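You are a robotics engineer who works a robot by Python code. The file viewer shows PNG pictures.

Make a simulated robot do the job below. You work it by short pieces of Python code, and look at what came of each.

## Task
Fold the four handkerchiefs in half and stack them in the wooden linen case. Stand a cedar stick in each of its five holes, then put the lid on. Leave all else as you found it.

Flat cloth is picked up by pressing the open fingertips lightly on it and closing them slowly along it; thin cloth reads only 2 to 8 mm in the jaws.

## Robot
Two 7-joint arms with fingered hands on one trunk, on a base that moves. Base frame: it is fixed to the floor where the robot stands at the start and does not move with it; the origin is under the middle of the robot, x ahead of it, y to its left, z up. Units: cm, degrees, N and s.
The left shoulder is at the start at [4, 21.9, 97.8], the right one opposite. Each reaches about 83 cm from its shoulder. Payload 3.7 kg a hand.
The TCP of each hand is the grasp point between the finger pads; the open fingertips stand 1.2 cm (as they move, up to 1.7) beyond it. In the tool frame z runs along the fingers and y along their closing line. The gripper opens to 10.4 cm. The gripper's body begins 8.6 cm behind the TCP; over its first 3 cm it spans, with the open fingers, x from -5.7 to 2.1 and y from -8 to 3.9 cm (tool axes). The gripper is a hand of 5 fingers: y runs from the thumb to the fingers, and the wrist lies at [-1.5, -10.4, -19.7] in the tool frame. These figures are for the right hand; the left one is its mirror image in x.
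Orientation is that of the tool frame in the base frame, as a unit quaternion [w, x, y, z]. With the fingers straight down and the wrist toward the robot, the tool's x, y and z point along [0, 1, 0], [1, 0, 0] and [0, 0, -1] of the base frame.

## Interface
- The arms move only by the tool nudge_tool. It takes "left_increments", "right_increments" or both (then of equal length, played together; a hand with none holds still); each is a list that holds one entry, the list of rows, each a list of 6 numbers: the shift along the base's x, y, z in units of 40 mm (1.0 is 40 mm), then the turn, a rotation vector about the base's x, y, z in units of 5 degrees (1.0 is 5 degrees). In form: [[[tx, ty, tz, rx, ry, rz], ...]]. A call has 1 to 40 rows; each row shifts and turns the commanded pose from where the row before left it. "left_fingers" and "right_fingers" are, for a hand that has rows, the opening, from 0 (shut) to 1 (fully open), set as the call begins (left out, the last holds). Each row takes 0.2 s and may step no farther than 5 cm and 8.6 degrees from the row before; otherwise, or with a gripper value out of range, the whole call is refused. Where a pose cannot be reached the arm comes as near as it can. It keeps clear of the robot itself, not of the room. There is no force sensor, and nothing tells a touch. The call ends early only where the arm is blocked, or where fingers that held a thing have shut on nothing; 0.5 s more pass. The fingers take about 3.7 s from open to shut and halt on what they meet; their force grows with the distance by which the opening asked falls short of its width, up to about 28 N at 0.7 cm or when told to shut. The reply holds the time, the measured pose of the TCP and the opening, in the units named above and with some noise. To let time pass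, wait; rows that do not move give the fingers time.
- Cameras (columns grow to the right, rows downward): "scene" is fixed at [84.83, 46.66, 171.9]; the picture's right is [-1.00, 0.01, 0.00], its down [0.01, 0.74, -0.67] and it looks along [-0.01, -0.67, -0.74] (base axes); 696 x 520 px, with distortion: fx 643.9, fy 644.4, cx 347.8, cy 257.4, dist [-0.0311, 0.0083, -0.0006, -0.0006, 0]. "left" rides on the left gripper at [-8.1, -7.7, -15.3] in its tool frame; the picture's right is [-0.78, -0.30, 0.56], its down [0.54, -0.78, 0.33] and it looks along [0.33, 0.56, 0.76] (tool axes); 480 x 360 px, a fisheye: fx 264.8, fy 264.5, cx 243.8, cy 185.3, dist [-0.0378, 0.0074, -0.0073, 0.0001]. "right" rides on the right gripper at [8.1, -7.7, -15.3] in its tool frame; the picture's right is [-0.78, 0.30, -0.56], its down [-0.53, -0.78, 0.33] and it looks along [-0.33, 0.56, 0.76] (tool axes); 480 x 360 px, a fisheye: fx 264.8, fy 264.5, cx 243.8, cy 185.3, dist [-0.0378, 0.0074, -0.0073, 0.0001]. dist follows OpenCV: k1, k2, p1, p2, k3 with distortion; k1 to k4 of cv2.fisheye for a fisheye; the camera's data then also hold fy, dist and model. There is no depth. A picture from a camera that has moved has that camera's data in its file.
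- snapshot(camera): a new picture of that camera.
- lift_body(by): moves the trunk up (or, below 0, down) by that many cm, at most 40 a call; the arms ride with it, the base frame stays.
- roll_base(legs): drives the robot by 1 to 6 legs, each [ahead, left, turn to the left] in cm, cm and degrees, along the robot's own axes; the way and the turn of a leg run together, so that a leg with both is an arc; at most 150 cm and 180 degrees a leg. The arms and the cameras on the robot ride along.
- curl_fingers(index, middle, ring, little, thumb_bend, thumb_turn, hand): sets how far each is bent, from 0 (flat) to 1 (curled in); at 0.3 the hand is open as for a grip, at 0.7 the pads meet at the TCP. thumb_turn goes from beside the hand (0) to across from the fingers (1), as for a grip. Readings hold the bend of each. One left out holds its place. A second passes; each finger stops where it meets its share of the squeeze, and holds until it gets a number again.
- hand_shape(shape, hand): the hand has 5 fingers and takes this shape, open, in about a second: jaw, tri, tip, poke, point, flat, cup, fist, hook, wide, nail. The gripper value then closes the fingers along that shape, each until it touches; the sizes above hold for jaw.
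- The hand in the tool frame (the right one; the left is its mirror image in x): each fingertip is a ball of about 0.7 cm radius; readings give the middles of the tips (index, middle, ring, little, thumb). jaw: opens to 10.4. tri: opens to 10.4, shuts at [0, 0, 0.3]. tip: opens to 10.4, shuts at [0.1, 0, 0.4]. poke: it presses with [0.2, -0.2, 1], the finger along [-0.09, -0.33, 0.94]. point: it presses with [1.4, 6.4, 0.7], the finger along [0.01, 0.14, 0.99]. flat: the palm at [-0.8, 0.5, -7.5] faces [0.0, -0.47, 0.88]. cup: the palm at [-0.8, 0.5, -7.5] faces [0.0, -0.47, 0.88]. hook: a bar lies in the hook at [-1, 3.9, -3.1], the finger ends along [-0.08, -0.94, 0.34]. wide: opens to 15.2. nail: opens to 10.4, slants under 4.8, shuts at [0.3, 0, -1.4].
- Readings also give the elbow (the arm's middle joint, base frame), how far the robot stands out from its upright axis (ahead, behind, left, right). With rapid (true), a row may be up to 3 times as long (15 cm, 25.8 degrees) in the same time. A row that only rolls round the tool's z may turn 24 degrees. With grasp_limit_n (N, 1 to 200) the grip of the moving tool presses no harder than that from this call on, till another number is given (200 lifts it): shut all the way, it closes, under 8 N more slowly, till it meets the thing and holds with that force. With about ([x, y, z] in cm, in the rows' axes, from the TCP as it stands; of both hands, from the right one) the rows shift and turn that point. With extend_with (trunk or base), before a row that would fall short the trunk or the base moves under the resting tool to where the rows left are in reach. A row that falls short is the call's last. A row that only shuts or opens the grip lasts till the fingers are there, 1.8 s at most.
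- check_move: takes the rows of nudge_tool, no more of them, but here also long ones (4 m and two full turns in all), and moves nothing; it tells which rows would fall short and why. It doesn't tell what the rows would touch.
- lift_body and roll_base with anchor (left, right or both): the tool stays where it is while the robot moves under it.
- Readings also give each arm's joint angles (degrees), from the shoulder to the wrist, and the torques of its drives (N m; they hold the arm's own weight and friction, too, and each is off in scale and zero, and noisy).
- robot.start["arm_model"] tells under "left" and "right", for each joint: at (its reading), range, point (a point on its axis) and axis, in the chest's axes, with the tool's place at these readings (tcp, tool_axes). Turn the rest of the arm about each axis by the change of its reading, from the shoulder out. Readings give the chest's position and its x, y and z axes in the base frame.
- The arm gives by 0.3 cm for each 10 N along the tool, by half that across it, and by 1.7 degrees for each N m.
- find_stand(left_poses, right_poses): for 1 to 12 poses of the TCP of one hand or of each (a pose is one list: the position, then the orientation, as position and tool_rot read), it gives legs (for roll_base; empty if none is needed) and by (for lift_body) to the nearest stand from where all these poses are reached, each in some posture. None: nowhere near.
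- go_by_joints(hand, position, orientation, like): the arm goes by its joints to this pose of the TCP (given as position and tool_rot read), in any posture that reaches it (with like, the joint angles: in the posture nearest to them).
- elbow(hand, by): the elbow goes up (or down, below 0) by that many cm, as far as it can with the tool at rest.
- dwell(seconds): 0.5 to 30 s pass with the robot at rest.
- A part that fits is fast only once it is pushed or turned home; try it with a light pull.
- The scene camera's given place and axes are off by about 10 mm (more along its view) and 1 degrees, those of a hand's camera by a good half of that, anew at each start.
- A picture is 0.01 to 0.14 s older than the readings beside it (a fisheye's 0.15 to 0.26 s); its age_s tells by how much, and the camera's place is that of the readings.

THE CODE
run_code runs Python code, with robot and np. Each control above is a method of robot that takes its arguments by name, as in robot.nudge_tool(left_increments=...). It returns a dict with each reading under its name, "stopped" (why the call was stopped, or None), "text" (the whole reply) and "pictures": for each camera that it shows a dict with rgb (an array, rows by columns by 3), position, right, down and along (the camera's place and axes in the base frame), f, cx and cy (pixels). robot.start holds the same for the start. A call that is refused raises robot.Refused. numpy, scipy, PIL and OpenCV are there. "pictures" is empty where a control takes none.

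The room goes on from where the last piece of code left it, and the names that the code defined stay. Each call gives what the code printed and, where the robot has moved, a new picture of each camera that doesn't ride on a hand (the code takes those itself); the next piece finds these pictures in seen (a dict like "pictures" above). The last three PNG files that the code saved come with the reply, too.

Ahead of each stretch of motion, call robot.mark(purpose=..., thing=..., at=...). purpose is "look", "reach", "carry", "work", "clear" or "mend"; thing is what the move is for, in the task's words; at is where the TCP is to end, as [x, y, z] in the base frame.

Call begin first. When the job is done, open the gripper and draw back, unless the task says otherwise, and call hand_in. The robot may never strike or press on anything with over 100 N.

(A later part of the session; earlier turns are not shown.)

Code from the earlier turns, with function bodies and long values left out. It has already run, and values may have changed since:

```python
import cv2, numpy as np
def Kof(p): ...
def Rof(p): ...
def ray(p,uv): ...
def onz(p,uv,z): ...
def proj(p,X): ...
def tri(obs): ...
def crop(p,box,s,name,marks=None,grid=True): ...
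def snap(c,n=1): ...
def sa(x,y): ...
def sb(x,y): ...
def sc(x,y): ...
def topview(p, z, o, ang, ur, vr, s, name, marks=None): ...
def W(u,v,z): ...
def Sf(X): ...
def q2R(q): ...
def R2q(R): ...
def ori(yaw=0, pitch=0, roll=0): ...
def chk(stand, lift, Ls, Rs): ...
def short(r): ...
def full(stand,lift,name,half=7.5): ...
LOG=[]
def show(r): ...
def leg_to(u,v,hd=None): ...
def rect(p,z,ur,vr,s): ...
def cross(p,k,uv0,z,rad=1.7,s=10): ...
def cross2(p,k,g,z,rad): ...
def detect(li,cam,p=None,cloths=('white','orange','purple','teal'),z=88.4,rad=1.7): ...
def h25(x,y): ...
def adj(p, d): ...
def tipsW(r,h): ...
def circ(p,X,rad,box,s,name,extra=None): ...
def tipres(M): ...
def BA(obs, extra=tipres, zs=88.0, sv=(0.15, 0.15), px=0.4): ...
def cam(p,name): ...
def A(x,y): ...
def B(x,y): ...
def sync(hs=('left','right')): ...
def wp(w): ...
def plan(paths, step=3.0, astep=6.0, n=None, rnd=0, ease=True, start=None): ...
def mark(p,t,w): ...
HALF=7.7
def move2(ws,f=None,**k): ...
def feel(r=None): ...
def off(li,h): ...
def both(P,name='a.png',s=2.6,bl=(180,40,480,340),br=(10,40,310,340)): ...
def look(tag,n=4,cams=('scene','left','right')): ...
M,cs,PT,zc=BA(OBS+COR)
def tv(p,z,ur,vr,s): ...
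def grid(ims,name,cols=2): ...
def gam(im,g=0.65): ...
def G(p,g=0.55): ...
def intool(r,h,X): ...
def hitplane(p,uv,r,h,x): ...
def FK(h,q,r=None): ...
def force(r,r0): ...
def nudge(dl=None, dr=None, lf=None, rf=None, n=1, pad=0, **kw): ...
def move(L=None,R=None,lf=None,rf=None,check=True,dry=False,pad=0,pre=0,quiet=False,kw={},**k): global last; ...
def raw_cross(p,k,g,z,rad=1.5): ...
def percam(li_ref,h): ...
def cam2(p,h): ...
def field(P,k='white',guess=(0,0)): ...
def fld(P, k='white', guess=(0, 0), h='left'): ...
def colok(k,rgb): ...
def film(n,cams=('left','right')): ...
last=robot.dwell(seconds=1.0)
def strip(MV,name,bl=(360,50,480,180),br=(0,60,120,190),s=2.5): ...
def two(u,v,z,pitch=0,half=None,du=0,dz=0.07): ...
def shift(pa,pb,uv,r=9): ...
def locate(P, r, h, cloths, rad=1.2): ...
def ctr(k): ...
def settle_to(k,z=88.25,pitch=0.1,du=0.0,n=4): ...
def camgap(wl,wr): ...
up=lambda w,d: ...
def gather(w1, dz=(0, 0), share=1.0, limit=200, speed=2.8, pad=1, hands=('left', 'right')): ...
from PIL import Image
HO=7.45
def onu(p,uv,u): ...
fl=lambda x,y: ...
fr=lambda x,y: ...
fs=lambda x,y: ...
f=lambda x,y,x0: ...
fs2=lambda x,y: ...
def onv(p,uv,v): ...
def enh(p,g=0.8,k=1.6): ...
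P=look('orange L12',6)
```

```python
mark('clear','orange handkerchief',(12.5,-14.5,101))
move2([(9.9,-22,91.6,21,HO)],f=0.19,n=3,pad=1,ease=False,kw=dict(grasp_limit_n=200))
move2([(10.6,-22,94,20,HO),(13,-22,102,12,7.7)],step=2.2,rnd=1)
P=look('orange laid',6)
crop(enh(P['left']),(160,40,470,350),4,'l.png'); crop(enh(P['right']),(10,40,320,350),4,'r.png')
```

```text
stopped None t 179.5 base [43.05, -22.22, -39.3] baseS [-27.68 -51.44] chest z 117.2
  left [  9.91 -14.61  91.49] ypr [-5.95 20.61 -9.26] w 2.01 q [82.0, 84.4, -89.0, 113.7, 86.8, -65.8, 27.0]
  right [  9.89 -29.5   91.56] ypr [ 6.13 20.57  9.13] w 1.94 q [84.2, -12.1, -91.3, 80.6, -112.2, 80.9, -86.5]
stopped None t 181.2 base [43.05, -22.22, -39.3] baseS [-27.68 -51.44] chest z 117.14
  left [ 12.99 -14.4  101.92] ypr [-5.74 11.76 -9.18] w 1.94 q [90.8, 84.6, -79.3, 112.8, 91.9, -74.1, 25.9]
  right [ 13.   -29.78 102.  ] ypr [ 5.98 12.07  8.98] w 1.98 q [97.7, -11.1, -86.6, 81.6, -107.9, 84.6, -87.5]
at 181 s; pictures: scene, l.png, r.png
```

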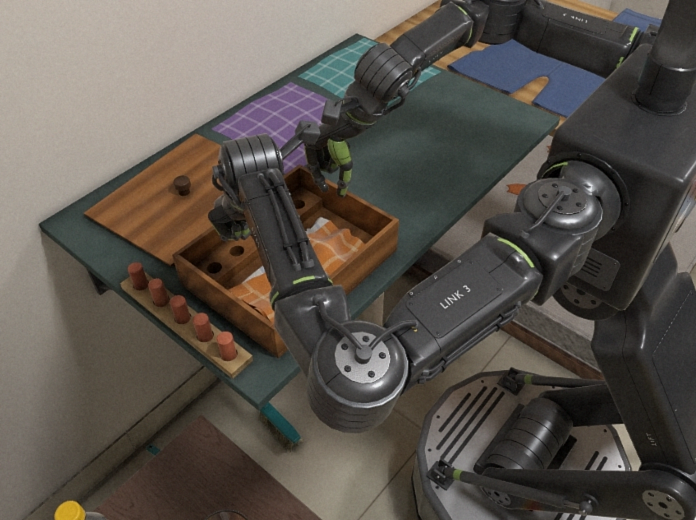

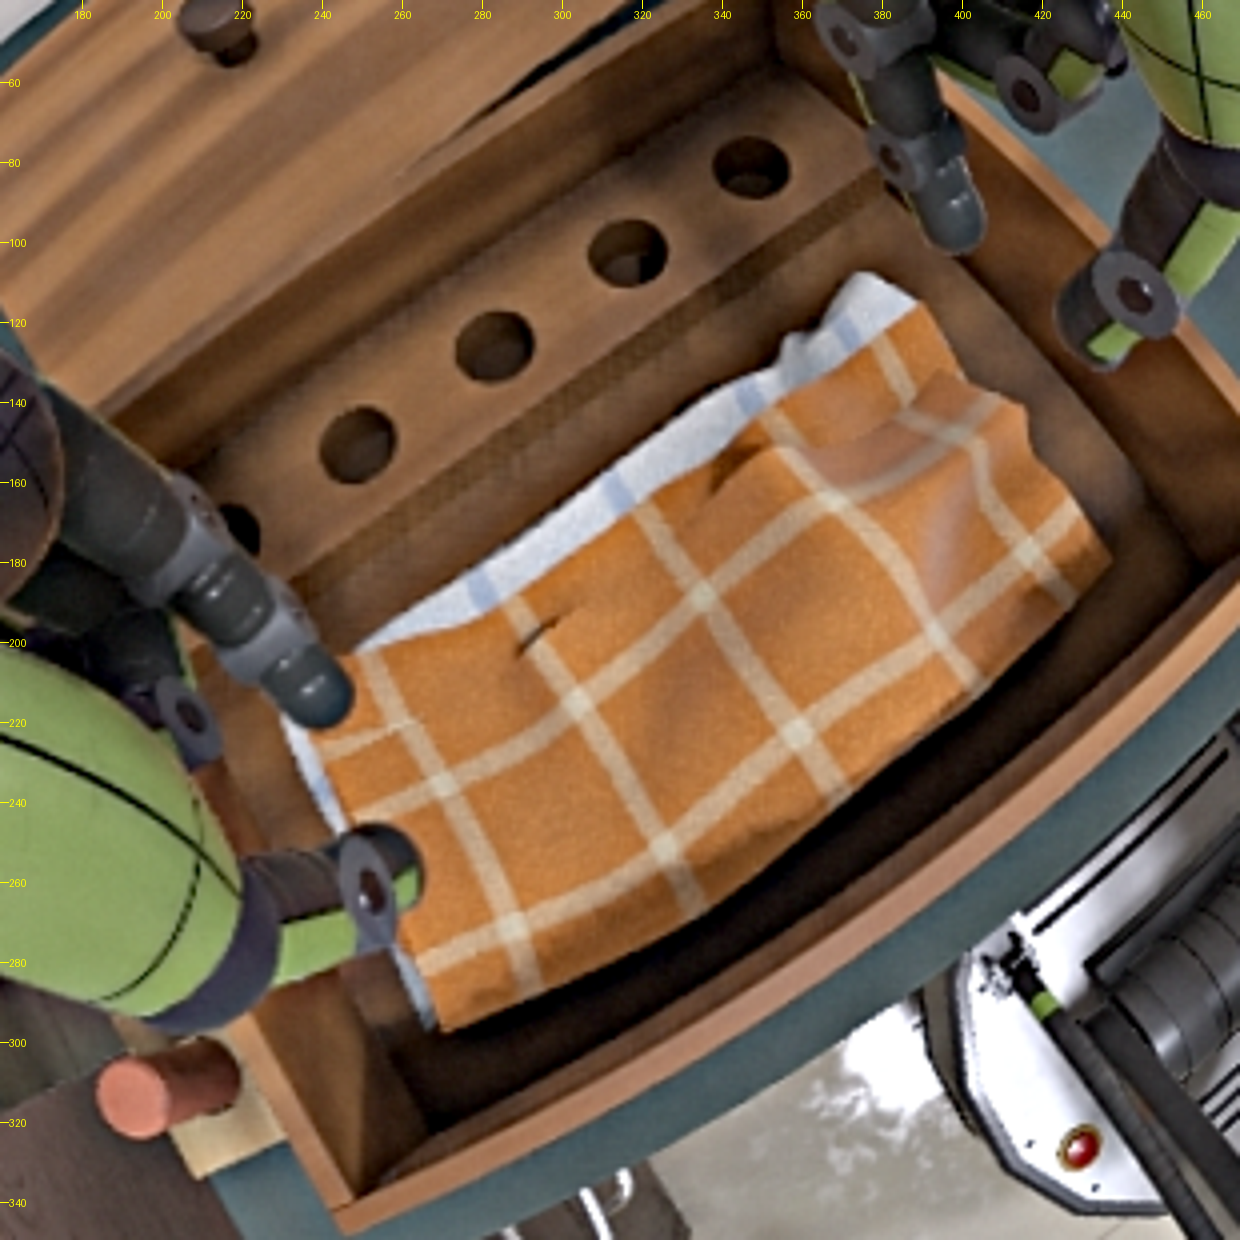

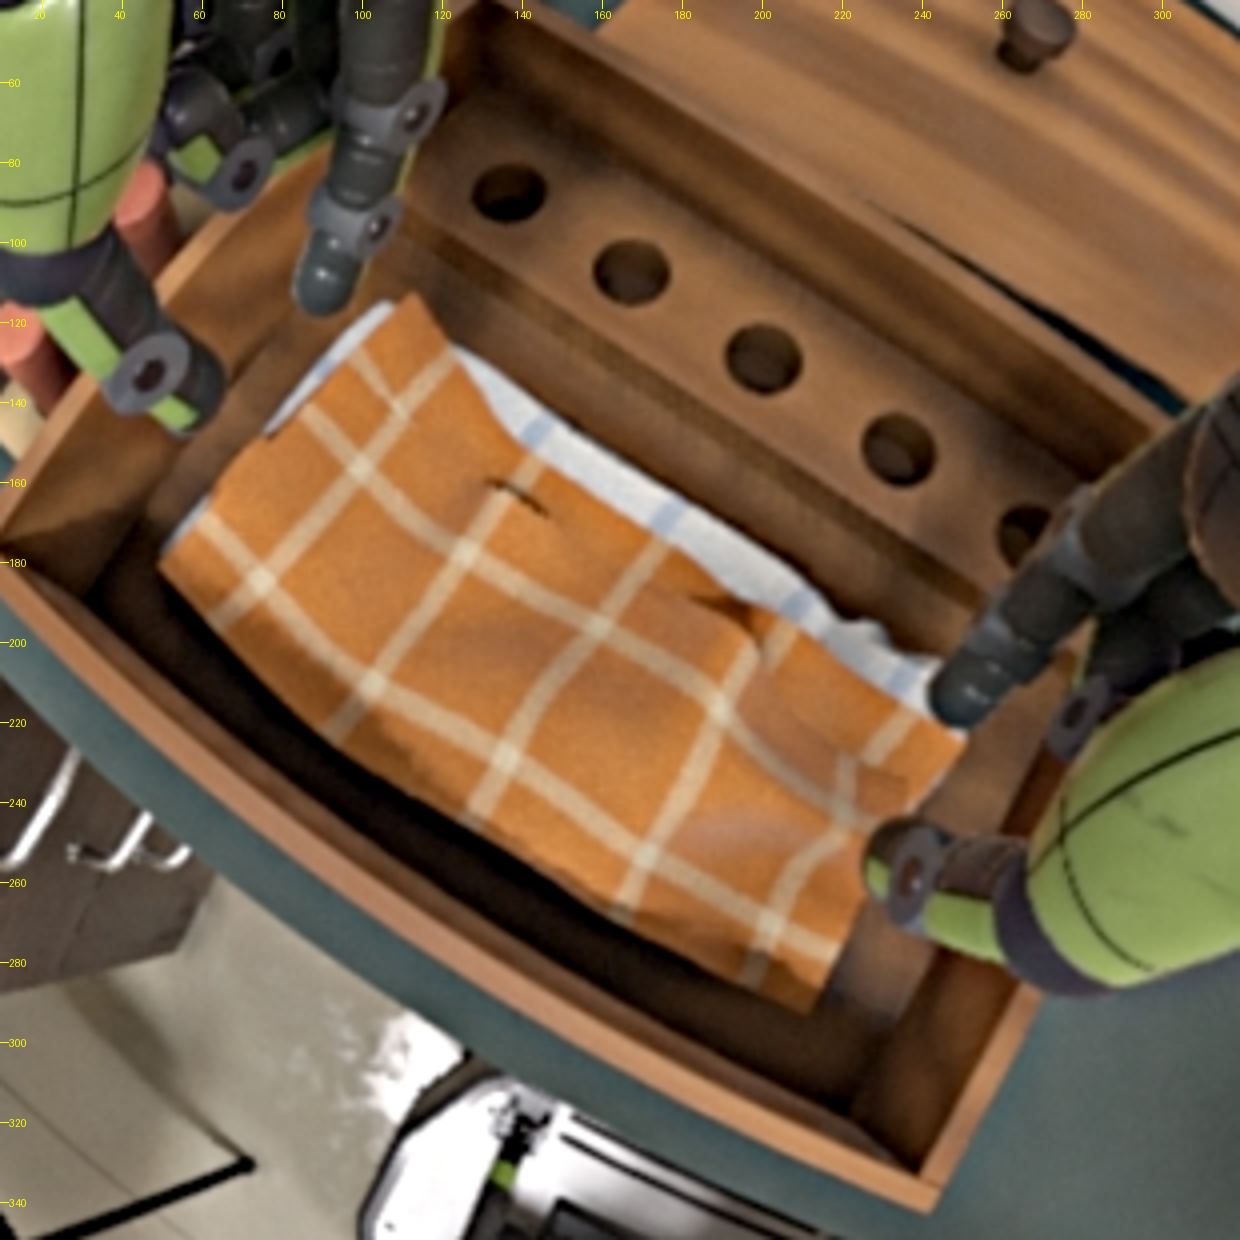

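```python
cl,cr=cam(P['left'],'left'),cam(P['right'],'right')
Image.fromarray(np.hstack([np.array(tv(c,89.7,(2,30),(-40,-4),22)) for c in(cl,cr)])).save('t.png')
for i,(tag,r,PP) in enumerate(LOG):
    try:
        s=''
        for h in('left','right'):
            T=tipsW(r,h); s+=' | %s w%.1f idx %s th %s'%(h[0],r[h+'_grip_width'],np.round(T[0],1),np.round(T[4],1))
        print(i,tag,r['clock'],s)
    except Exception as e: print(i,tag,e)
print({k:ctr(k) for k in set(x[0] for x in PT if isinstance(x,tuple))})
```

```text
half shut 16.6  | l w1.9 idx [ 82.3 -48.7  88.1] th [ 80.3 -45.7  87.9] | r w2.3 idx [ 73.3 -59.2  88.1] th [ 69.9 -57.5  88. ]
9 white half shut2 16.6  | l w1.9 idx [ 82.3 -48.7  88.1] th [ 80.3 -45.7  87.9] | r w2.3 idx [ 73.3 -59.2  88.1] th [ 69.9 -57.5  88. ]
10 white touch3 20.3  | l w5.2 idx [ 83.6 -50.1  87.9] th [ 79.4 -44.9  88.1] | r w5.2 idx [ 75.  -60.4  88.1] th [ 69.1 -57.2  88.2]
11 white touch4 21.4  | l w5.1 idx [ 83.5 -50.   88.1] th [ 79.3 -44.7  87.9] | r w5.1 idx [ 74.9 -60.3  88.2] th [ 69. -57.  88.]
12 white half2 23.0  | l w2.7 idx [ 82.7 -49.3  88. ] th [ 80.4 -45.9  87.9] | r w2.6 idx [ 74.  -59.8  88.1] th [ 70.3 -58.1  88.1]
13 white shut 27.2  | l w0.0 idx [ 81.4 -48.   88. ] th [ 81.5 -46.9  87.8] | r w0.0 idx [ 72.8 -58.9  88. ] th [ 71.6 -59.1  88. ]
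14 white lift1 28.3  | l w0.0 idx [ 81.4 -47.9  89.3] th [ 81.3 -46.7  89.2] | r w0.0 idx [ 72.8 -58.8  89.3] th [ 71.5 -59.   89.3]
15 w4 touch 33.6  | l w8.2 idx [ 83.9 -50.5  88. ] th [ 77.8 -43.3  87.9] | r w8.0 idx [ 75.7 -60.8  88.2] th [ 67.5 -55.9  88. ]
16 w4 step1 35.7  | l w6.3 idx [ 83.4 -50.   88. ] th [ 78.4 -44.   88. ] | r w3.7 idx [ 73.5 -59.5  88.2] th [ 69.8 -57.4  88. ]
17 w4 step2 38.7  | l w4.5 idx [ 82.5 -49.1  88.1] th [ 78.6 -44.3  87.9] | r w6.2 idx [ 74.8 -60.2  88.1] th [ 68.1 -56.2  88. ]
18 w4 step3 42.2  | l w4.3 idx [ 82.7 -49.3  88.1] th [ 79.1 -44.7  87.9] | r w0.7 idx [ 71.3 -57.9  88.2] th [ 71.7 -59.4  88.6]
19 w4 step4 43.9  | l w2.4 idx [ 81.8 -48.3  88.1] th [ 79.2 -44.9  88. ] | r w0.5 idx [ 71.2 -57.8  88.1] th [ 71.7 -59.3  88.5]
20 w4 step4b 43.9  | l w2.4 idx [ 81.8 -48.3  88.1] th [ 79.2 -44.9  88. ] | r w0.5 idx [ 71.2 -57.8  88.1] th [ 71.7 -59.3  88.5]
21 w4 lift 51.3  | l w0.0 idx [ 80.5 -47.1  88.5] th [ 80.9 -46.4  88.8] | r w0.0 idx [ 71.5 -58.   88.6] th [ 71.8 -59.4  88.8]
22 w4 lift2 56.2  | l w0.3 idx [ 80.6 -47.5  90.5] th [ 80.5 -45.8  90.6] | r w0.0 idx [ 71.5 -57.9  90.8] th [ 71.7 -59.2  90.6]
23 w5 open 57.8  | l w6.2 idx [ 83.1 -49.8  90.6] th [ 78.3 -43.8  90.3] | r w6.5 idx [ 74.9 -60.3  90.5] th [ 68.1 -56.3  90.2]
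24 tip open 59.5  | l w10.2 idx [ 84.8 -50.6  90.7] th [ 76.9 -42.3  90.2] | r w9.9 idx [ 76.2 -61.9  90.6] th [ 66.5 -55.3  90.4]
25 tip touch 62.9  | l w4.4 idx [ 82.5 -48.3  87.9] th [ 78.4 -44.   88. ] | r w4.3 idx [ 73.6 -60.1  87.9] th [ 68.7 -56.7  88. ]
26 tip shut 67.4  | l w0.0 idx [ 80.2 -46.3  88. ] th [ 79.4 -45.   87.8] | r w0.4 idx [ 72.2 -59.   87.9] th [ 71.  -58.1  88.1]
27 tip lift 68.7  | l w0.0 idx [ 80.1 -46.2  90.4] th [ 79.4 -44.9  90.2] | r w0.5 idx [ 72.2 -59.   90.3] th [ 71.  -58.1  90.5]
28 white hang 71.7  | l w0.0 idx [ 79.5 -45.7 106.4] th [ 78.7 -44.4 106.3] | r w0.5 idx [ 70.3 -57.3 106. ] th [ 69.  -56.5 106.3]
29 white over case 76.8  | l w0.0 idx [ 94.3 -17.4  98.3] th [ 93.6 -16.1  98.4] | r w0.5 idx [ 85.  -29.   97.9] th [ 83.8 -28.2  98.4]
30 white laid 79.8  | l w0.0 idx [101.9 -23.9  90.1] th [101.2 -22.6  90.5] | r w0.5 idx [ 92.5 -35.3  89.3] th [ 91.4 -34.6  90.1]
31 white open 81.2  | l w2.2 idx [103.1 -24.8  89.6] th [100.9 -22.5  91.1] | r w2.3 idx [ 92.9 -35.8  89.4] th [ 90.2 -34.   91.1]
32 white done 84.0  | l w2.5 idx [103.7 -25.6  99.1] th [101.2 -22.8 100.2] | r w2.3 idx [ 94.1 -36.8  99.2] th [ 91.2 -34.9 100.2]
33 orange hover 89.4  | l w4.6 idx [ 65.8 -70.4  88.9] th [ 61.5 -66.   89. ] | r w4.6 idx [ 56.4 -81.5  89. ] th [ 51.3 -78.   89.2]
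34 orange touch 90.7  | l w4.6 idx [ 66.  -70.4  87.8] th [ 61.8 -66.   88. ] | r w4.6 idx [ 56.5 -81.5  87.8] th [ 51.4 -78.   88. ]
35 orange touch2 91.6  | l w4.6 idx [ 66.1 -70.4  87.7] th [ 61.8 -66.   87.9] | r w4.6 idx [ 56.5 -81.4  87.8] th [ 51.4 -78.   88. ]
36 orange shut 97.1  | l w0.0 idx [ 63.8 -68.4  87.9] th [ 63.3 -67.7  87.8] | r w0.0 idx [ 54.5 -80.   87.9] th [ 53.6 -79.6  87.8]
37 orange touch3 108.5  | l w7.6 idx [ 67.3 -71.7  87.7] th [ 60.9 -65.   87.8] | r w7.8 idx [ 58.2 -82.6  87.9] th [ 49.9 -76.9  87.9]
38 orange smooth 111.0  | l w7.7 idx [ 64.9 -69.7  87.7] th [ 58.7 -63.1  87.8] | r w8.1 idx [ 57.9 -82.5  87.6] th [ 50.  -77.   87.8]
39 orange touch4 114.4  | l w7.7 idx [ 68.6 -73.2  87.7] th [ 62.5 -66.4  87.7] | r w7.9 idx [ 57.9 -83.1  87.7] th [ 51.6 -75.8  87.9]
40 orange gather 116.4  | l w4.1 idx [ 66.7 -70.9  87.8] th [ 62.8 -66.5  87.8] | r w4.0 idx [ 55.6 -80.4  87.9] th [ 52.  -76.3  88. ]
41 orange shut2 118.7  | l w3.6 idx [ 65.1 -69.3  87.7] th [ 61.9 -65.6  87.8] | r w0.0 idx [ 52.8 -76.8  88.1] th [ 51.8 -76.   88. ]
42 orange shut3 120.4  | l w3.2 idx [ 65.1 -69.2  87.8] th [ 61.9 -65.6  87.8] | r w0.0 idx [ 53.  -76.9  88. ] th [ 51.9 -76.2  87.9]
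43 orange shut4 121.2  | l w3.4 idx [ 65.  -69.2  87.7] th [ 61.8 -65.5  87.9] | r w0.0 idx [ 53.  -76.9  88. ] th [ 51.9 -76.2  87.9]
44 orange shut5 122.5  | l w3.4 idx [ 65.2 -69.3  87.9] th [ 61.9 -65.5  88. ] | r w0.0 idx [ 53.  -76.9  88. ] th [ 51.9 -76.2  87.9]
45 orange shut6 128.8  | l w3.1 idx [ 65.1 -69.2  87.7] th [ 61.8 -65.5  87.9] | r w0.0 idx [ 53.  -76.9  88. ] th [ 51.9 -76.2  87.9]
46 orange stall 128.8  | l w3.1 idx [ 65.1 -69.2  87.7] th [ 61.8 -65.5  87.9] | r w0.0 idx [ 53.  -76.9  88. ] th [ 51.9 -76.2  87.9]
47 orange close 135.2  | l w3.5 idx [ 65.1 -69.2  87.7] th [ 61.9 -65.5  87.9] | r w0.0 idx [ 53.  -76.9  88. ] th [ 51.9 -76.2  87.9]
48 orange close2 138.3  | l w0.9 idx [ 64.  -68.1  88. ] th [ 63.  -66.8  88.1] | r w0.0 idx [ 53.  -76.9  88. ] th [ 51.9 -76.2  87.9]
49 orange shut 139.5  | l w0.4 idx [ 63.9 -68.2  87.8] th [ 63. -67.  88.] | r w0.0 idx [ 53.  -76.9  88. ] th [ 51.9 -76.2  87.9]
50 orange lift1 140.8  | l w0.4 idx [ 63.7 -67.9  91.4] th [ 62.8 -66.9  91.5] | r w0.0 idx [ 53.2 -77.   91.4] th [ 51.9 -76.4  91.2]
51 orange up 143.5  | l w0.4 idx [ 62.8 -61.9 106.6] th [ 62.  -60.8 106.8] | r w0.0 idx [ 53.1 -72.3 106.7] th [ 51.7 -72.  106.7]
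52 orange over 151.8  | l w0.4 idx [ 94.5 -18.1 105.9] th [ 93.7 -17.  106.2] | r w0.0 idx [ 84.9 -28.5 106.2] th [ 83.5 -28.2 106.4]
53 orange far 154.9  | l w0.4 idx [104.9 -26.9 104.7] th [104.  -25.8 104.8] | r w0.0 idx [ 95.2 -37.3 104.9] th [ 93.8 -37.  104.9]
54 orange L 157.0  | l w0.4 idx [101.9 -24.4 100.2] th [101.1 -23.3 100.3] | r w0.0 idx [ 92.4 -34.8 100.3] th [ 91.  -34.5 100.3]
55 orange L2 157.0  | l w0.4 idx [101.9 -24.4 100.2] th [101.1 -23.3 100.3] | r w0.0 idx [ 92.4 -34.8 100.3] th [ 91.  -34.5 100.3]
56 orange L3 161.7  | l w0.4 idx [ 98.7 -21.7  99.7] th [ 97.8 -20.6  99.8] | r w0.0 idx [ 89.1 -32.1  99.9] th [ 87.8 -31.8 100. ]
57 orange L4 163.8  | l w0.4 idx [103.3 -25.6  99.5] th [102.5 -24.5  99.6] | r w0.0 idx [ 93.7 -36.   99.7] th [ 92.3 -35.7  99.6]
58 orange L5 167.3  | l w0.4 idx [ 98.3 -21.3  93.7] th [ 97.4 -20.2  93.8] | r w0.0 idx [ 88.6 -31.7  94. ] th [ 87.3 -31.4  94. ]
59 orange L6 167.3  | l w0.4 idx [ 98.3 -21.3  93.7] th [ 97.4 -20.2  93.8] | r w0.0 idx [ 88.6 -31.7  94. ] th [ 87.3 -31.4  94. ]
60 orange L7 169.0  | l w0.4 idx [ 97.  -20.2  96.2] th [ 96.2 -19.1  96.6] | r w0.0 idx [ 87.4 -30.6  96.5] th [ 86.  -30.3  96.7]
61 orange L8 169.0  | l w0.4 idx [ 97.  -20.2  96.2] th [ 96.2 -19.1  96.6] | r w0.0 idx [ 87.4 -30.6  96.5] th [ 86.  -30.3  96.7]
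62 orange L9 171.2  | l w0.4 idx [ 95.2 -18.7  91.3] th [ 94.5 -17.6  91.8] | r w0.0 idx [ 85.6 -29.2  91.7] th [ 84.3 -28.9  92.1]
63 orange L10 171.2  | l w0.4 idx [ 95.2 -18.7  91.3] th [ 94.5 -17.6  91.8] | r w0.0 idx [ 85.6 -29.2  91.7] th [ 84.3 -28.9  92.1]
64 orange L11 176.8  | l w0.4 idx [ 97.  -20.1  93. ] th [ 96.2 -19.1  93.4] | r w0.0 idx [ 87.3 -30.6  93.3] th [ 86.  -30.3  93.5]
65 orange L12 178.3  | l w0.4 idx [ 95.2 -18.6  90.8] th [ 94.4 -17.5  91.3] | r w0.0 idx [ 85.5 -29.1  91.2] th [ 84.2 -28.8  91.5]
66 orange laid 181.2  | l w1.9 idx [ 99.1 -21.6 101.1] th [ 96.8 -19.1 102. ] | r w2.0 idx [ 89.4 -32.8 101.2] th [ 86.6 -31.  102.1]
{'white': array([ 17.68, -52.9 ,  87.02]), 'teal': array([ 46.86, -80.45,  87.02]), 'purple': array([ 46.67, -52.68,  87.02]), 'orange': array([ 17.86, -80.67,  87.02])}
at 181 s; pictures: t.png
```

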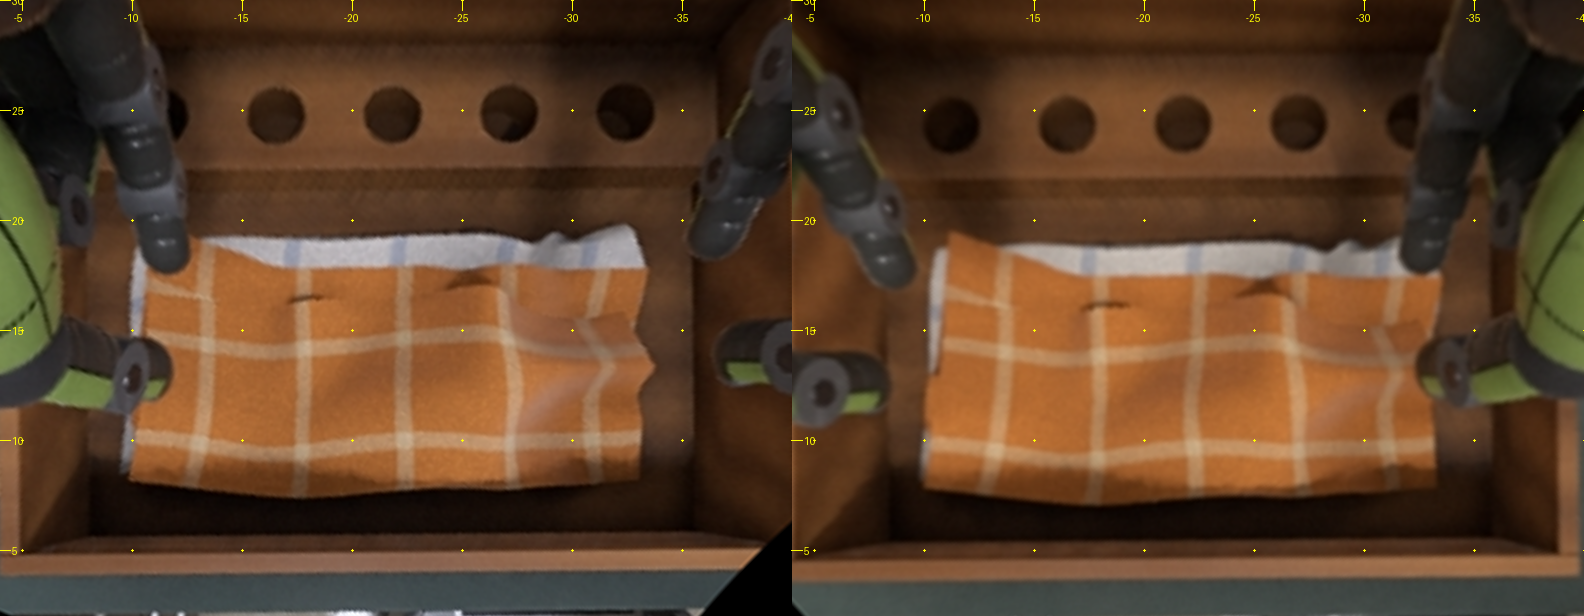

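```python
ims=[]
for i in (15,16,18,25,26,37,39,40,41):
    tag,r,PP=LOG[i];k='white' if i<33 else 'orange';c=ctr(k)
    print(i,tag,[(h,(Sf(tipsW(r,h)[0])-c)[:2].round(1),(Sf(tipsW(r,h)[4])-c)[:2].round(1)) for h in('left','right')])
    a=np.array(tv(cam(G(PP['left'],0.8),'left'),zc,(c[0]-15,c[0]+15),(c[1]-15,c[1]+15),19)); ims.append(a)
grid(ims,'t.png',3)
```

```text
15 w4 touch [('left', array([4.1, 6.4]), array([-5.3,  7.9])), ('right', array([ 4.5, -6.8]), array([-4.9, -8.3]))]
16 w4 step1 [('left', array([3.4, 6.4]), array([-4.3,  7.8])), ('right', array([ 2. , -7.2]), array([-2.2, -8. ]))]
18 w4 step3 [('left', array([2.4, 6.5]), array([-3.3,  7.7])), ('right', array([-0.8, -7.4]), array([ 0.5, -8.3]))]
25 tip touch [('left', array([1.6, 7.2]), array([-4.3,  7.8])), ('right', array([ 2.4, -7.6]), array([-3.5, -8.2]))]
26 tip shut [('left', array([-1.5,  7.2]), array([-2.9,  7.7])), ('right', array([ 0.7, -7.6]), array([-0.8, -7.8]))]
37 orange touch3 [('left', array([5. , 7.3]), array([-4.2,  8.3])), ('right', array([ 5.1, -6.9]), array([-4.9, -8. ]))]
39 orange touch4 [('left', array([7., 7.]), array([-2.1,  8.2])), ('right', array([ 5.2, -7.5]), array([-4.3, -6.1]))]
40 orange gather [('left', array([4. , 7.5]), array([-1.8,  8.3])), ('right', array([ 1.8, -7. ]), array([-3.7, -6.2]))]
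41 orange shut2 [('left', array([1.8, 7.7]), array([-3.1,  8.5])), ('right', array([-2.7, -6. ]), array([-4.1, -6.1]))]
at 181 s; pictures: t.png
```

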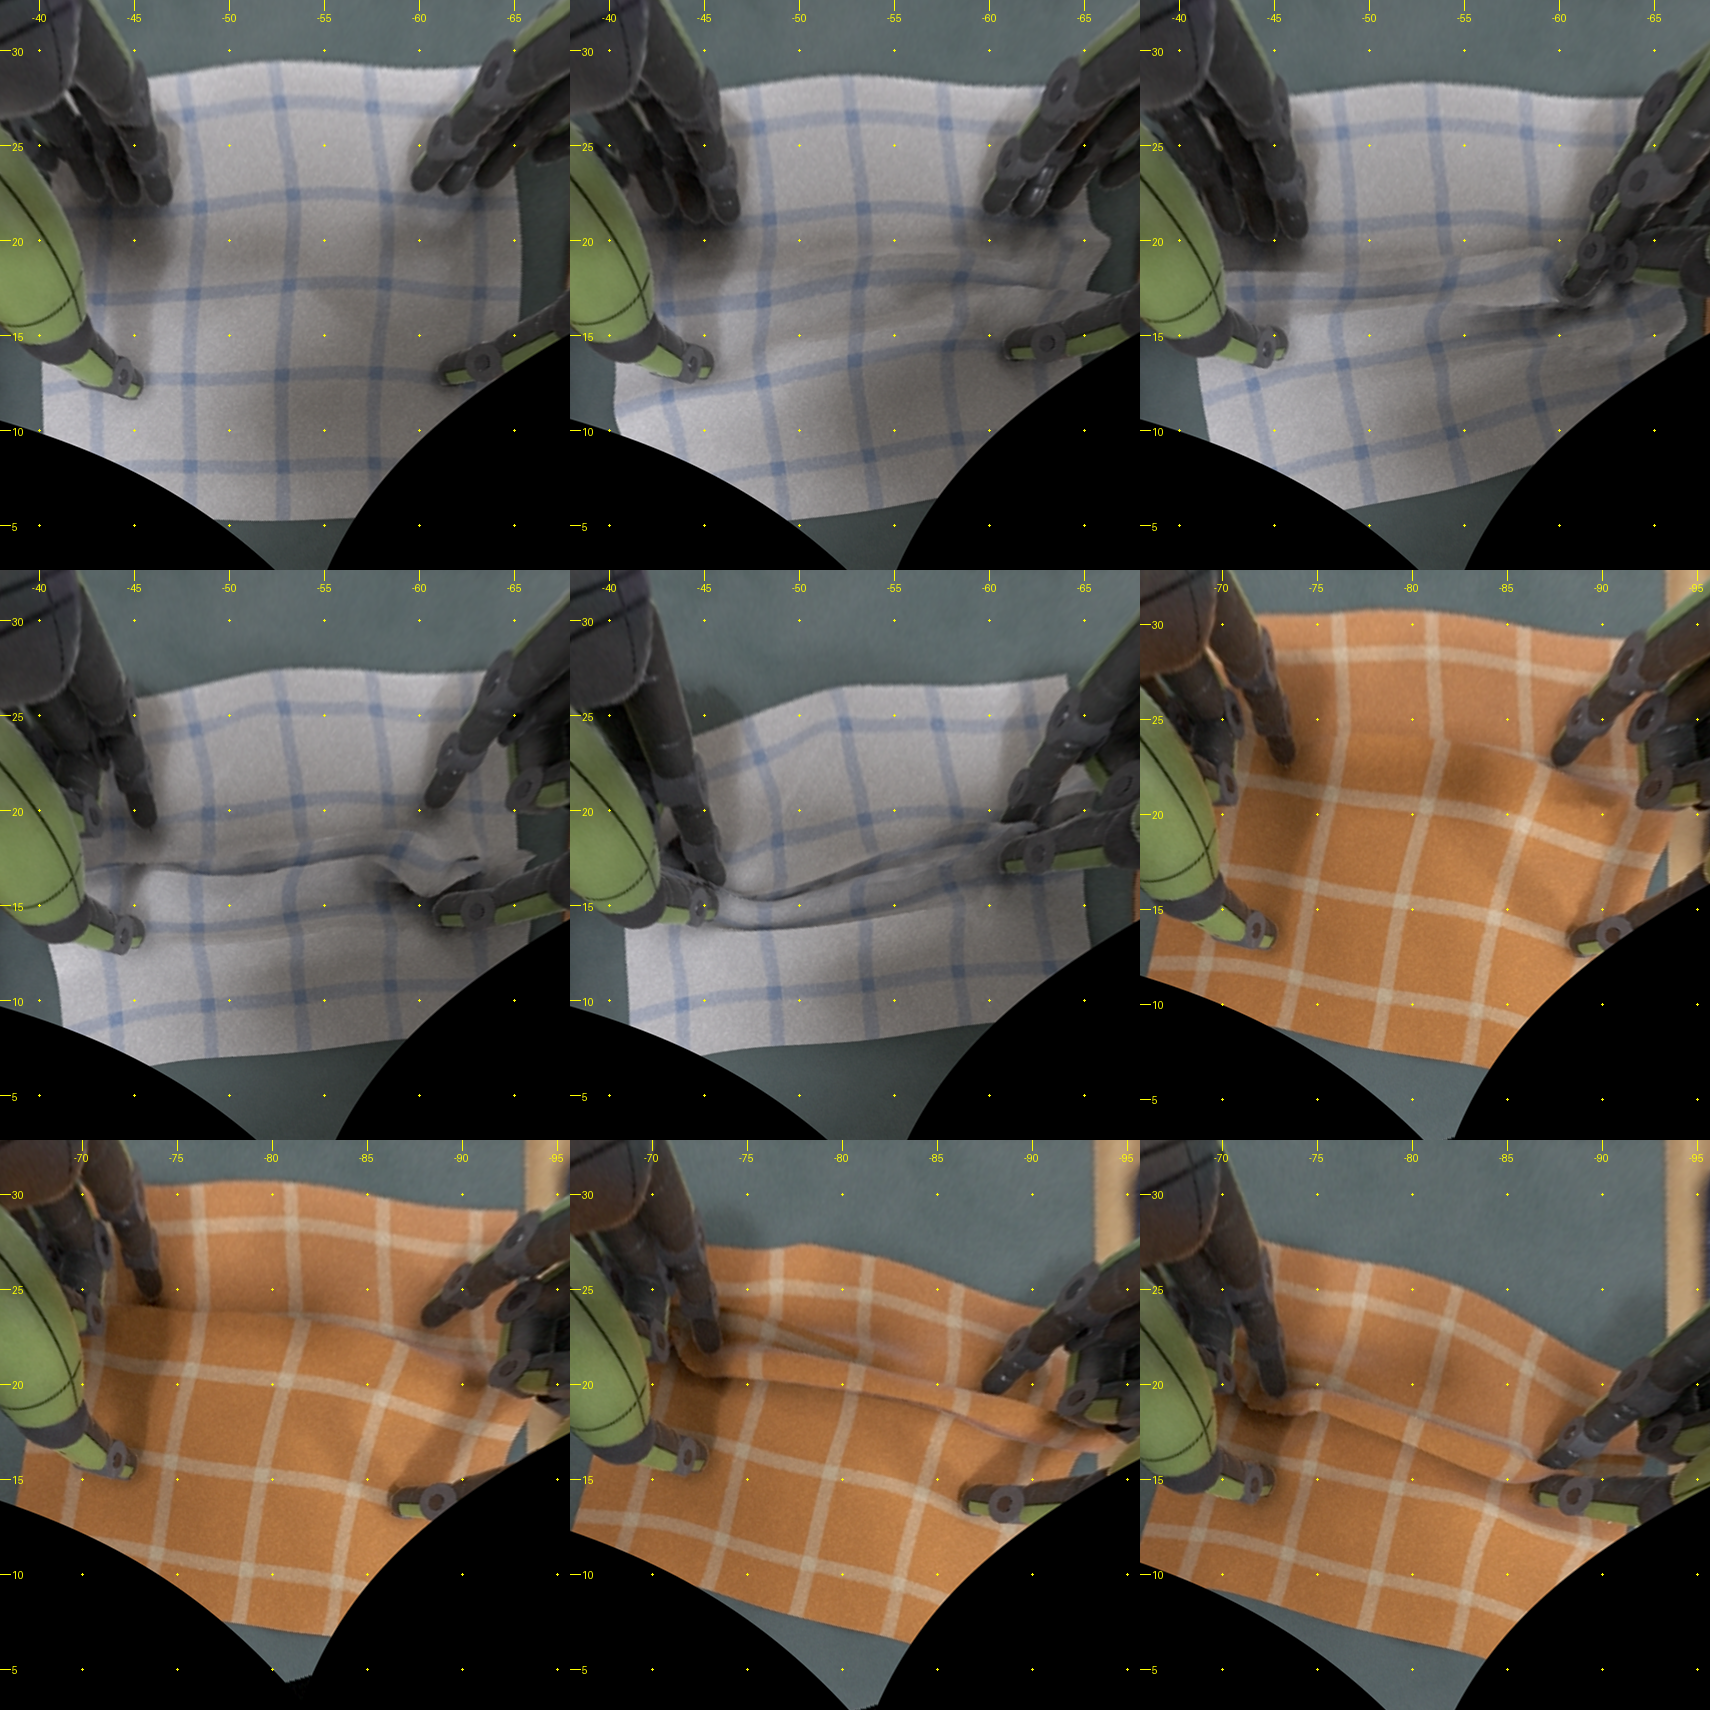

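```python
c=ctr('purple');U=c[0]-2.0
ws=[(24,-33,103,8),(U-3,c[1]+1.5,97,1),(U,c[1],93,0),(U,c[1],89.3,0)]
move2(ws,dry=True,step=3,rnd=3)
mark('reach','purple handkerchief',(U,c[1]+HALF,88.2))
move2(ws,f=0.77,step=3,rnd=3)
P=look('purple hover');free=last
TR={h:locate(P,last,h,('purple','teal')) for h in('left','right')}
feel();both(P)
```

```text
CHECK 18 every row is in reach
stopped None t 185.8 base [43.05, -22.22, -39.3] baseS [-27.68 -51.44] chest z 117.25
  left [ 44.72 -45.05  89.15] ypr [-5.78 -0.07 -9.05] w 8.13 q [79.6, 5.0, -83.1, 32.8, 71.4, -47.0, 27.5]
  right [ 44.67 -60.42  89.36] ypr [ 5.88 -0.24  9.08] w 7.87 q [80.7, 13.9, -87.2, 41.8, -106.1, 46.1, -149.7]
left 14 rms 0.18 true [ 44.62 -45.31  89.08] [-5.87 -0.16 -9.36] true-told [-0.1  -0.26 -0.07] [-0.09 -0.09 -0.31]
right 18 rms 0.17 true [ 44.77 -60.64  89.21] [ 5.74 -0.37  8.97] true-told [ 0.1  -0.22 -0.15] [-0.14 -0.13 -0.11]
  left err [ 0.05 -0.07 -0.15] tipz [88.85 93.63 94.26 94.73 88.81] bend [0.39, 0.93, 0.95, 0.96, 0.39, 0.99] tq [20.22, 0.83, 3.07, 1.77, -0.1, 0.63, -0.02]
  right err [-0.   -0.04 -0.01] tipz [89.01 93.81 94.49 94.99 89.05] bend [0.39, 0.93, 0.95, 0.96, 0.4, 0.99] tq [14.69, 0.42, 4.04, -0.31, -0.12, -0.48, 0.15]
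at 186 s; pictures: scene, a.png
```

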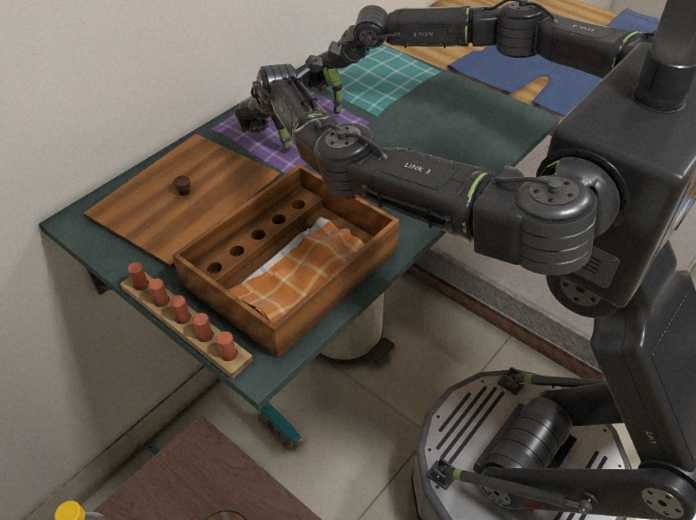

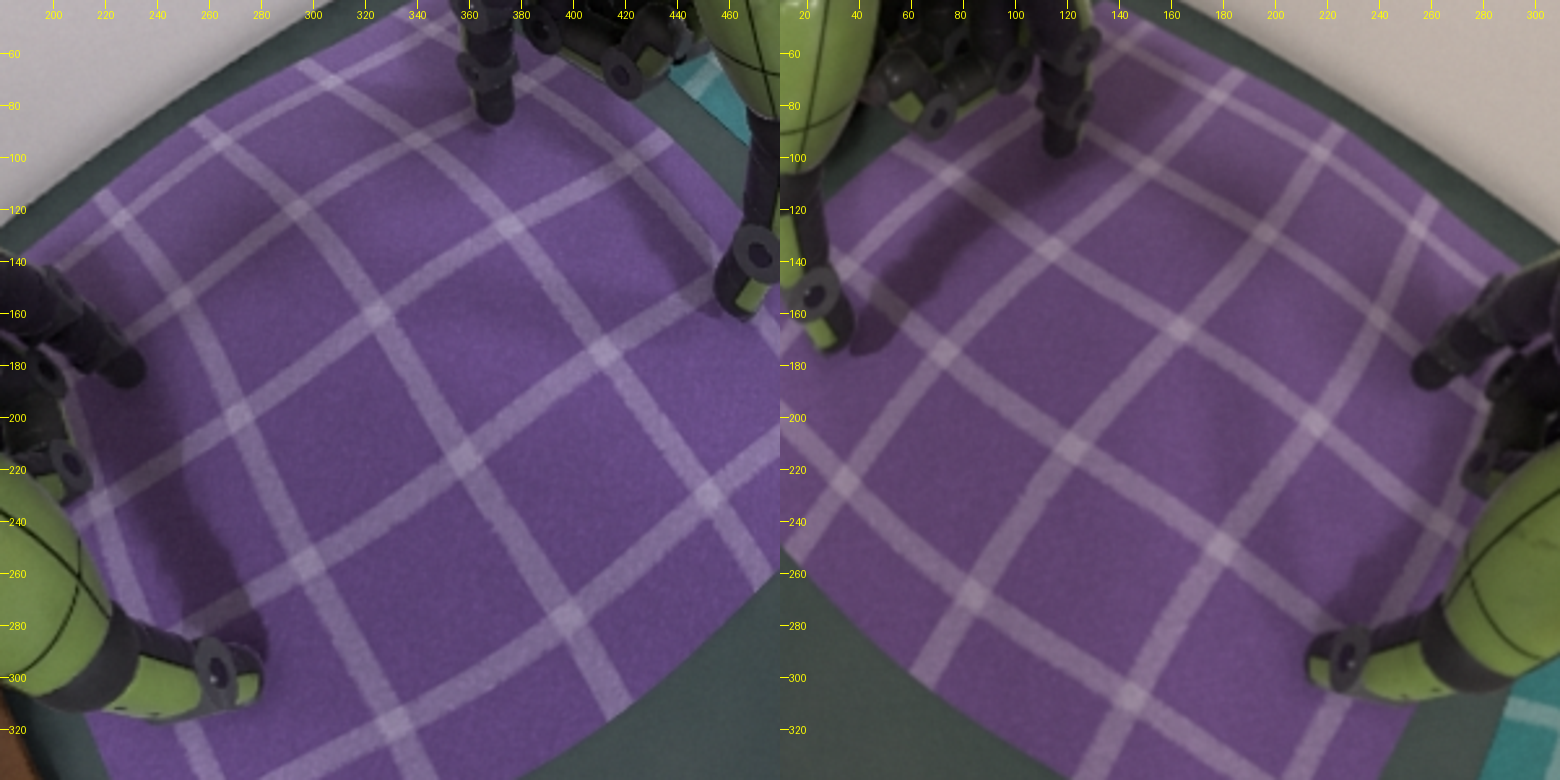

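```python
print(np.array([[Sf(PT[('purple',i,j)])[:2] for j in range(5)] for i in (1,2,3)]).round(1))
settle_to('purple',z=88.1,pitch=0.0,du=-1.9,n=4)
P=look('purple touch')
TR={h:locate(P,last,h,('purple','teal')) for h in('left','right')}
print([(h,(Sf(tipsW(last,h)[0])-c)[:2].round(1),(Sf(tipsW(last,h)[4])-c)[:2].round(1)) for h in('left','right')])
both(P)
```

```text
[[[ 41.8 -42.5]
  [ 41.8 -47.4]
  [ 41.9 -52.3]
  [ 41.8 -57.4]
  [ 41.1 -62.4]]

 [[ 46.8 -42.7]
  [ 46.7 -47.8]
  [ 47.  -52.9]
  [ 46.8 -58. ]
  [ 46.1 -63. ]]

 [[ 51.7 -43.1]
  [ 51.7 -48.2]
  [ 52.  -53.1]
  [ 51.7 -58.1]
  [ 51.1 -63. ]]]
stopped None t 187.3 base [43.05, -22.22, -39.3] baseS [-27.68 -51.44] chest z 117.25
  left [ 44.87 -44.61  88.16] ypr [-5.67 -0.1  -8.94] w 8.13 q [78.7, 4.5, -82.5, 30.8, 71.7, -45.9, 25.7]
  right [ 44.64 -60.2   88.19] ypr [5.91 0.23 8.94] w 7.87 q [79.8, 12.5, -87.3, 39.3, -105.7, 45.5, -150.9]
  left err [ 0.05  0.04 -0.16] tipz [87.86 92.65 93.28 93.74 87.82] bend [0.39, 0.93, 0.95, 0.96, 0.39, 0.99] tq [19.76, 0.11, 2.83, 1.69, -0.05, 0.68, 0.0]
  right err [-0.03 -0.09 -0.07] tipz [87.8  92.65 93.34 93.84 87.91] bend [0.39, 0.93, 0.95, 0.96, 0.4, 0.99] tq [14.37, 0.28, 3.99, -0.25, -0.05, -0.62, 0.11]
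left dtq [-0.46 -0.72 -0.24 -0.08  0.05  0.05  0.02] F 0.1 at y 0.2
right dtq [-0.32 -0.14 -0.05  0.06  0.07 -0.14 -0.04] F -0.3 at y 3.8
left 14 rms 0.18 true [ 44.66 -44.83  88.2 ] [-5.77 -0.2  -9.23] true-told [-0.21 -0.22  0.04] [-0.1  -0.1  -0.29]
right 19 rms 0.22 true [ 44.68 -60.22  88.27] [5.77 0.06 8.75] true-told [ 0.04 -0.02  0.08] [-0.14 -0.16 -0.18]
[('left', array([2.8, 7.6]), array([-6.7,  8.5])), ('right', array([ 2.6, -7. ]), array([-6.8, -8. ]))]
at 187 s; pictures: scene, a.png
```

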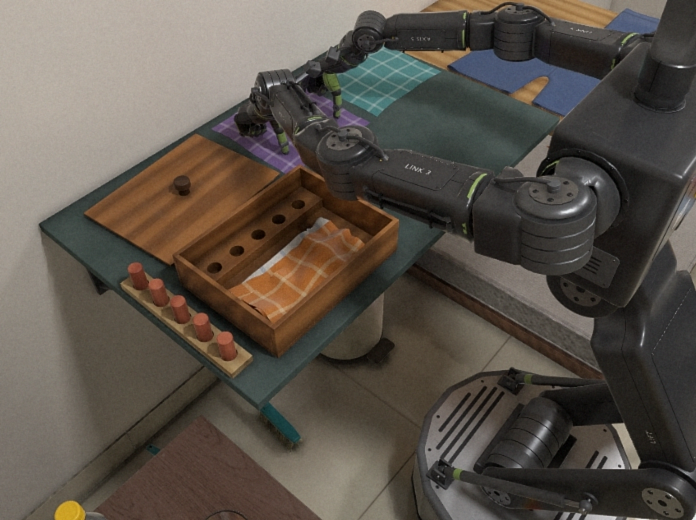

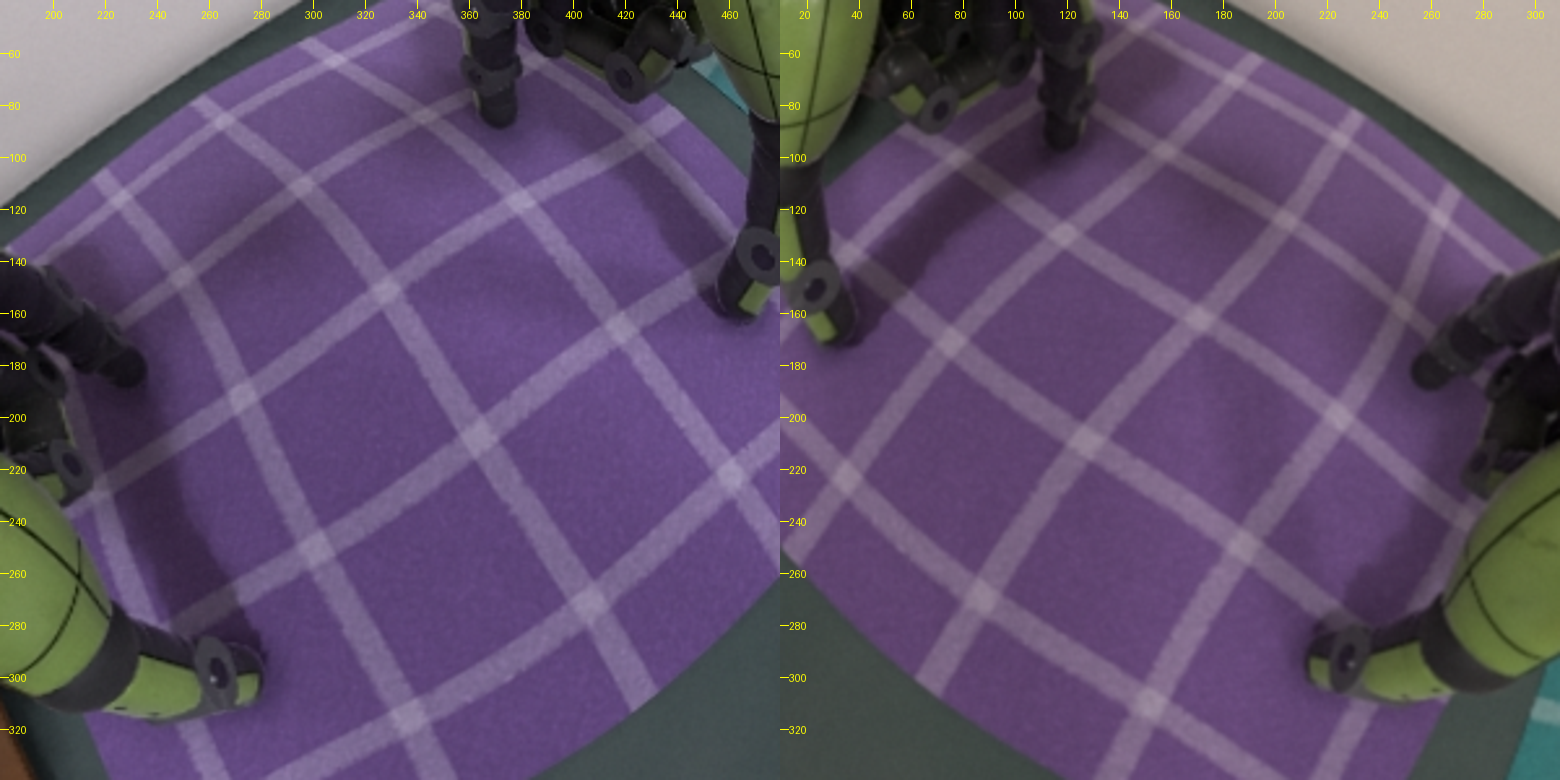

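```python
nudge((0,0,-0.25),(0,0,-0.27),n=2,pad=1);feel();force(last,free)
P=look('purple touch2')
TR={h:locate(P,last,h,('purple','teal')) for h in('left','right')}
print(last['left_fingertips'][0],last['left_fingertips'][4],last['right_fingertips'][0],last['right_fingertips'][4])
```

```text
stopped None t 187.9 base [43.05, -22.22, -39.3] baseS [-27.68 -51.44] chest z 117.27
  left [ 44.81 -44.64  88.16] ypr [-5.77 -0.22 -8.99] w 8.13 q [78.6, 4.3, -82.5, 30.5, 71.7, -45.7, 25.5]
  right [ 44.69 -60.18  88.14] ypr [ 5.99 -0.14  8.87] w 7.87 q [79.6, 12.4, -87.3, 39.1, -105.8, 45.1, -151.0]
  left err [-0.01  0.    0.09] tipz [87.87 92.64 93.27 93.74 87.86] bend [0.39, 0.93, 0.95, 0.96, 0.39, 0.99] tq [18.04, -0.28, 2.66, 1.36, 0.14, 0.34, -0.09]
  right err [ 0.02 -0.07  0.15] tipz [87.78 92.59 93.29 93.79 87.83] bend [0.39, 0.93, 0.95, 0.96, 0.4, 0.99] tq [12.63, 0.19, 3.31, -1.13, -0.12, -0.33, -0.01]
left dtq [-2.18 -1.11 -0.41 -0.41  0.24 -0.29 -0.07] F 1.1 at y 29.9
right dtq [-2.06 -0.23 -0.73 -0.82  0.    0.15 -0.16] F 2.8 at y -4.3
left 14 rms 0.19 true [ 44.73 -44.78  88.15] [-5.83 -0.24 -9.31] true-told [-0.08 -0.14 -0.01] [-0.07 -0.02 -0.32]
right 18 rms 0.23 true [ 44.73 -60.21  88.17] [ 5.77 -0.09  8.65] true-told [ 0.03 -0.03  0.03] [-0.22  0.05 -0.23]
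[0.0, 4.67, 0.31] [0.0, -4.81, 0.29] [0.01, 4.7, 0.38] [0.01, -4.79, 0.3]
at 188 s; pictures: scene
```

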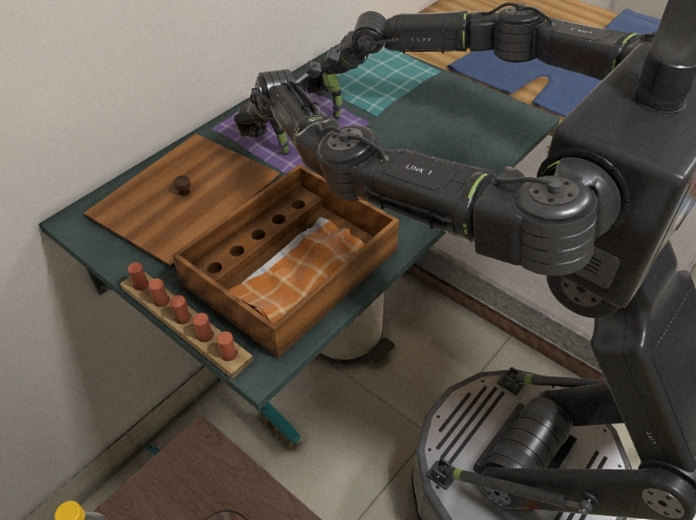

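```python
def tops(P,k,name='t.png',s=26):
    c=ctr(k)
    Image.fromarray(np.hstack([np.array(tv(cam(enh(P[h],0.7,1.5),h),zc,(c[0]-15,c[0]+14),(c[1]-15,c[1]+15),s)) for h in('left','right')])).save(name)
    print([(h,(Sf(tipsW(last,h)[0])-c).round(2),(Sf(tipsW(last,h)[4])-c).round(2)) for h in('left','right')])
mark('work','purple handkerchief',(43.2,c[1]+HALF,88.1))
gather(5.0,speed=2.2);feel();force(last,free)
P=look('purple g1');both({k:enh(P[k],0.7,1.5) for k in P});tops(P,'purple')
```

```text
stopped stopped in row 6 (left hand): the held thing left the tool; the commanded pose is now the measured one t 189.8 base [43.05, -22.22, -39.3] baseS [-27.68 -51.44] chest z 117.23
  left [ 43.9  -44.56  88.24] ypr [-5.78 -0.03 -9.16] w 6.08 q [79.6, 7.9, -87.1, 37.9, 72.4, -45.6, 31.1]
  right [ 43.7  -60.22  88.12] ypr [6.01 0.12 8.88] w 1.71 q [79.8, 15.3, -88.4, 45.1, -107.8, 45.7, -146.5]
  left err [0. 0. 0.] tipz [87.86 92.72 93.43 93.81 87.83] bend [0.49, 0.93, 0.95, 0.96, 0.43, 1.0] tq [18.7, 1.09, 2.79, 1.57, -0.15, 0.39, -0.03]
  right err [0. 0. 0.] tipz [87.79 93.52 93.97 94.27 87.9 ] bend [0.69, 0.99, 1.0, 1.0, 0.65, 1.0] tq [12.8, 0.77, 3.28, -0.42, -0.12, -0.11, 0.05]
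left dtq [-1.52  0.26 -0.28 -0.2  -0.05 -0.24 -0.01] F 2.4 at y -2.9
right dtq [-1.89  0.35 -0.76 -0.11  0.    0.37 -0.1 ] F 3.0 at y 0.3
[('left', array([0.52, 7.67, 0.84]), array([-6.98,  8.66,  0.81])), ('right', array([-1.94, -7.29,  0.76]), array([-4.17, -7.54,  0.87]))]
at 190 s; pictures: scene, a.png, t.png
```

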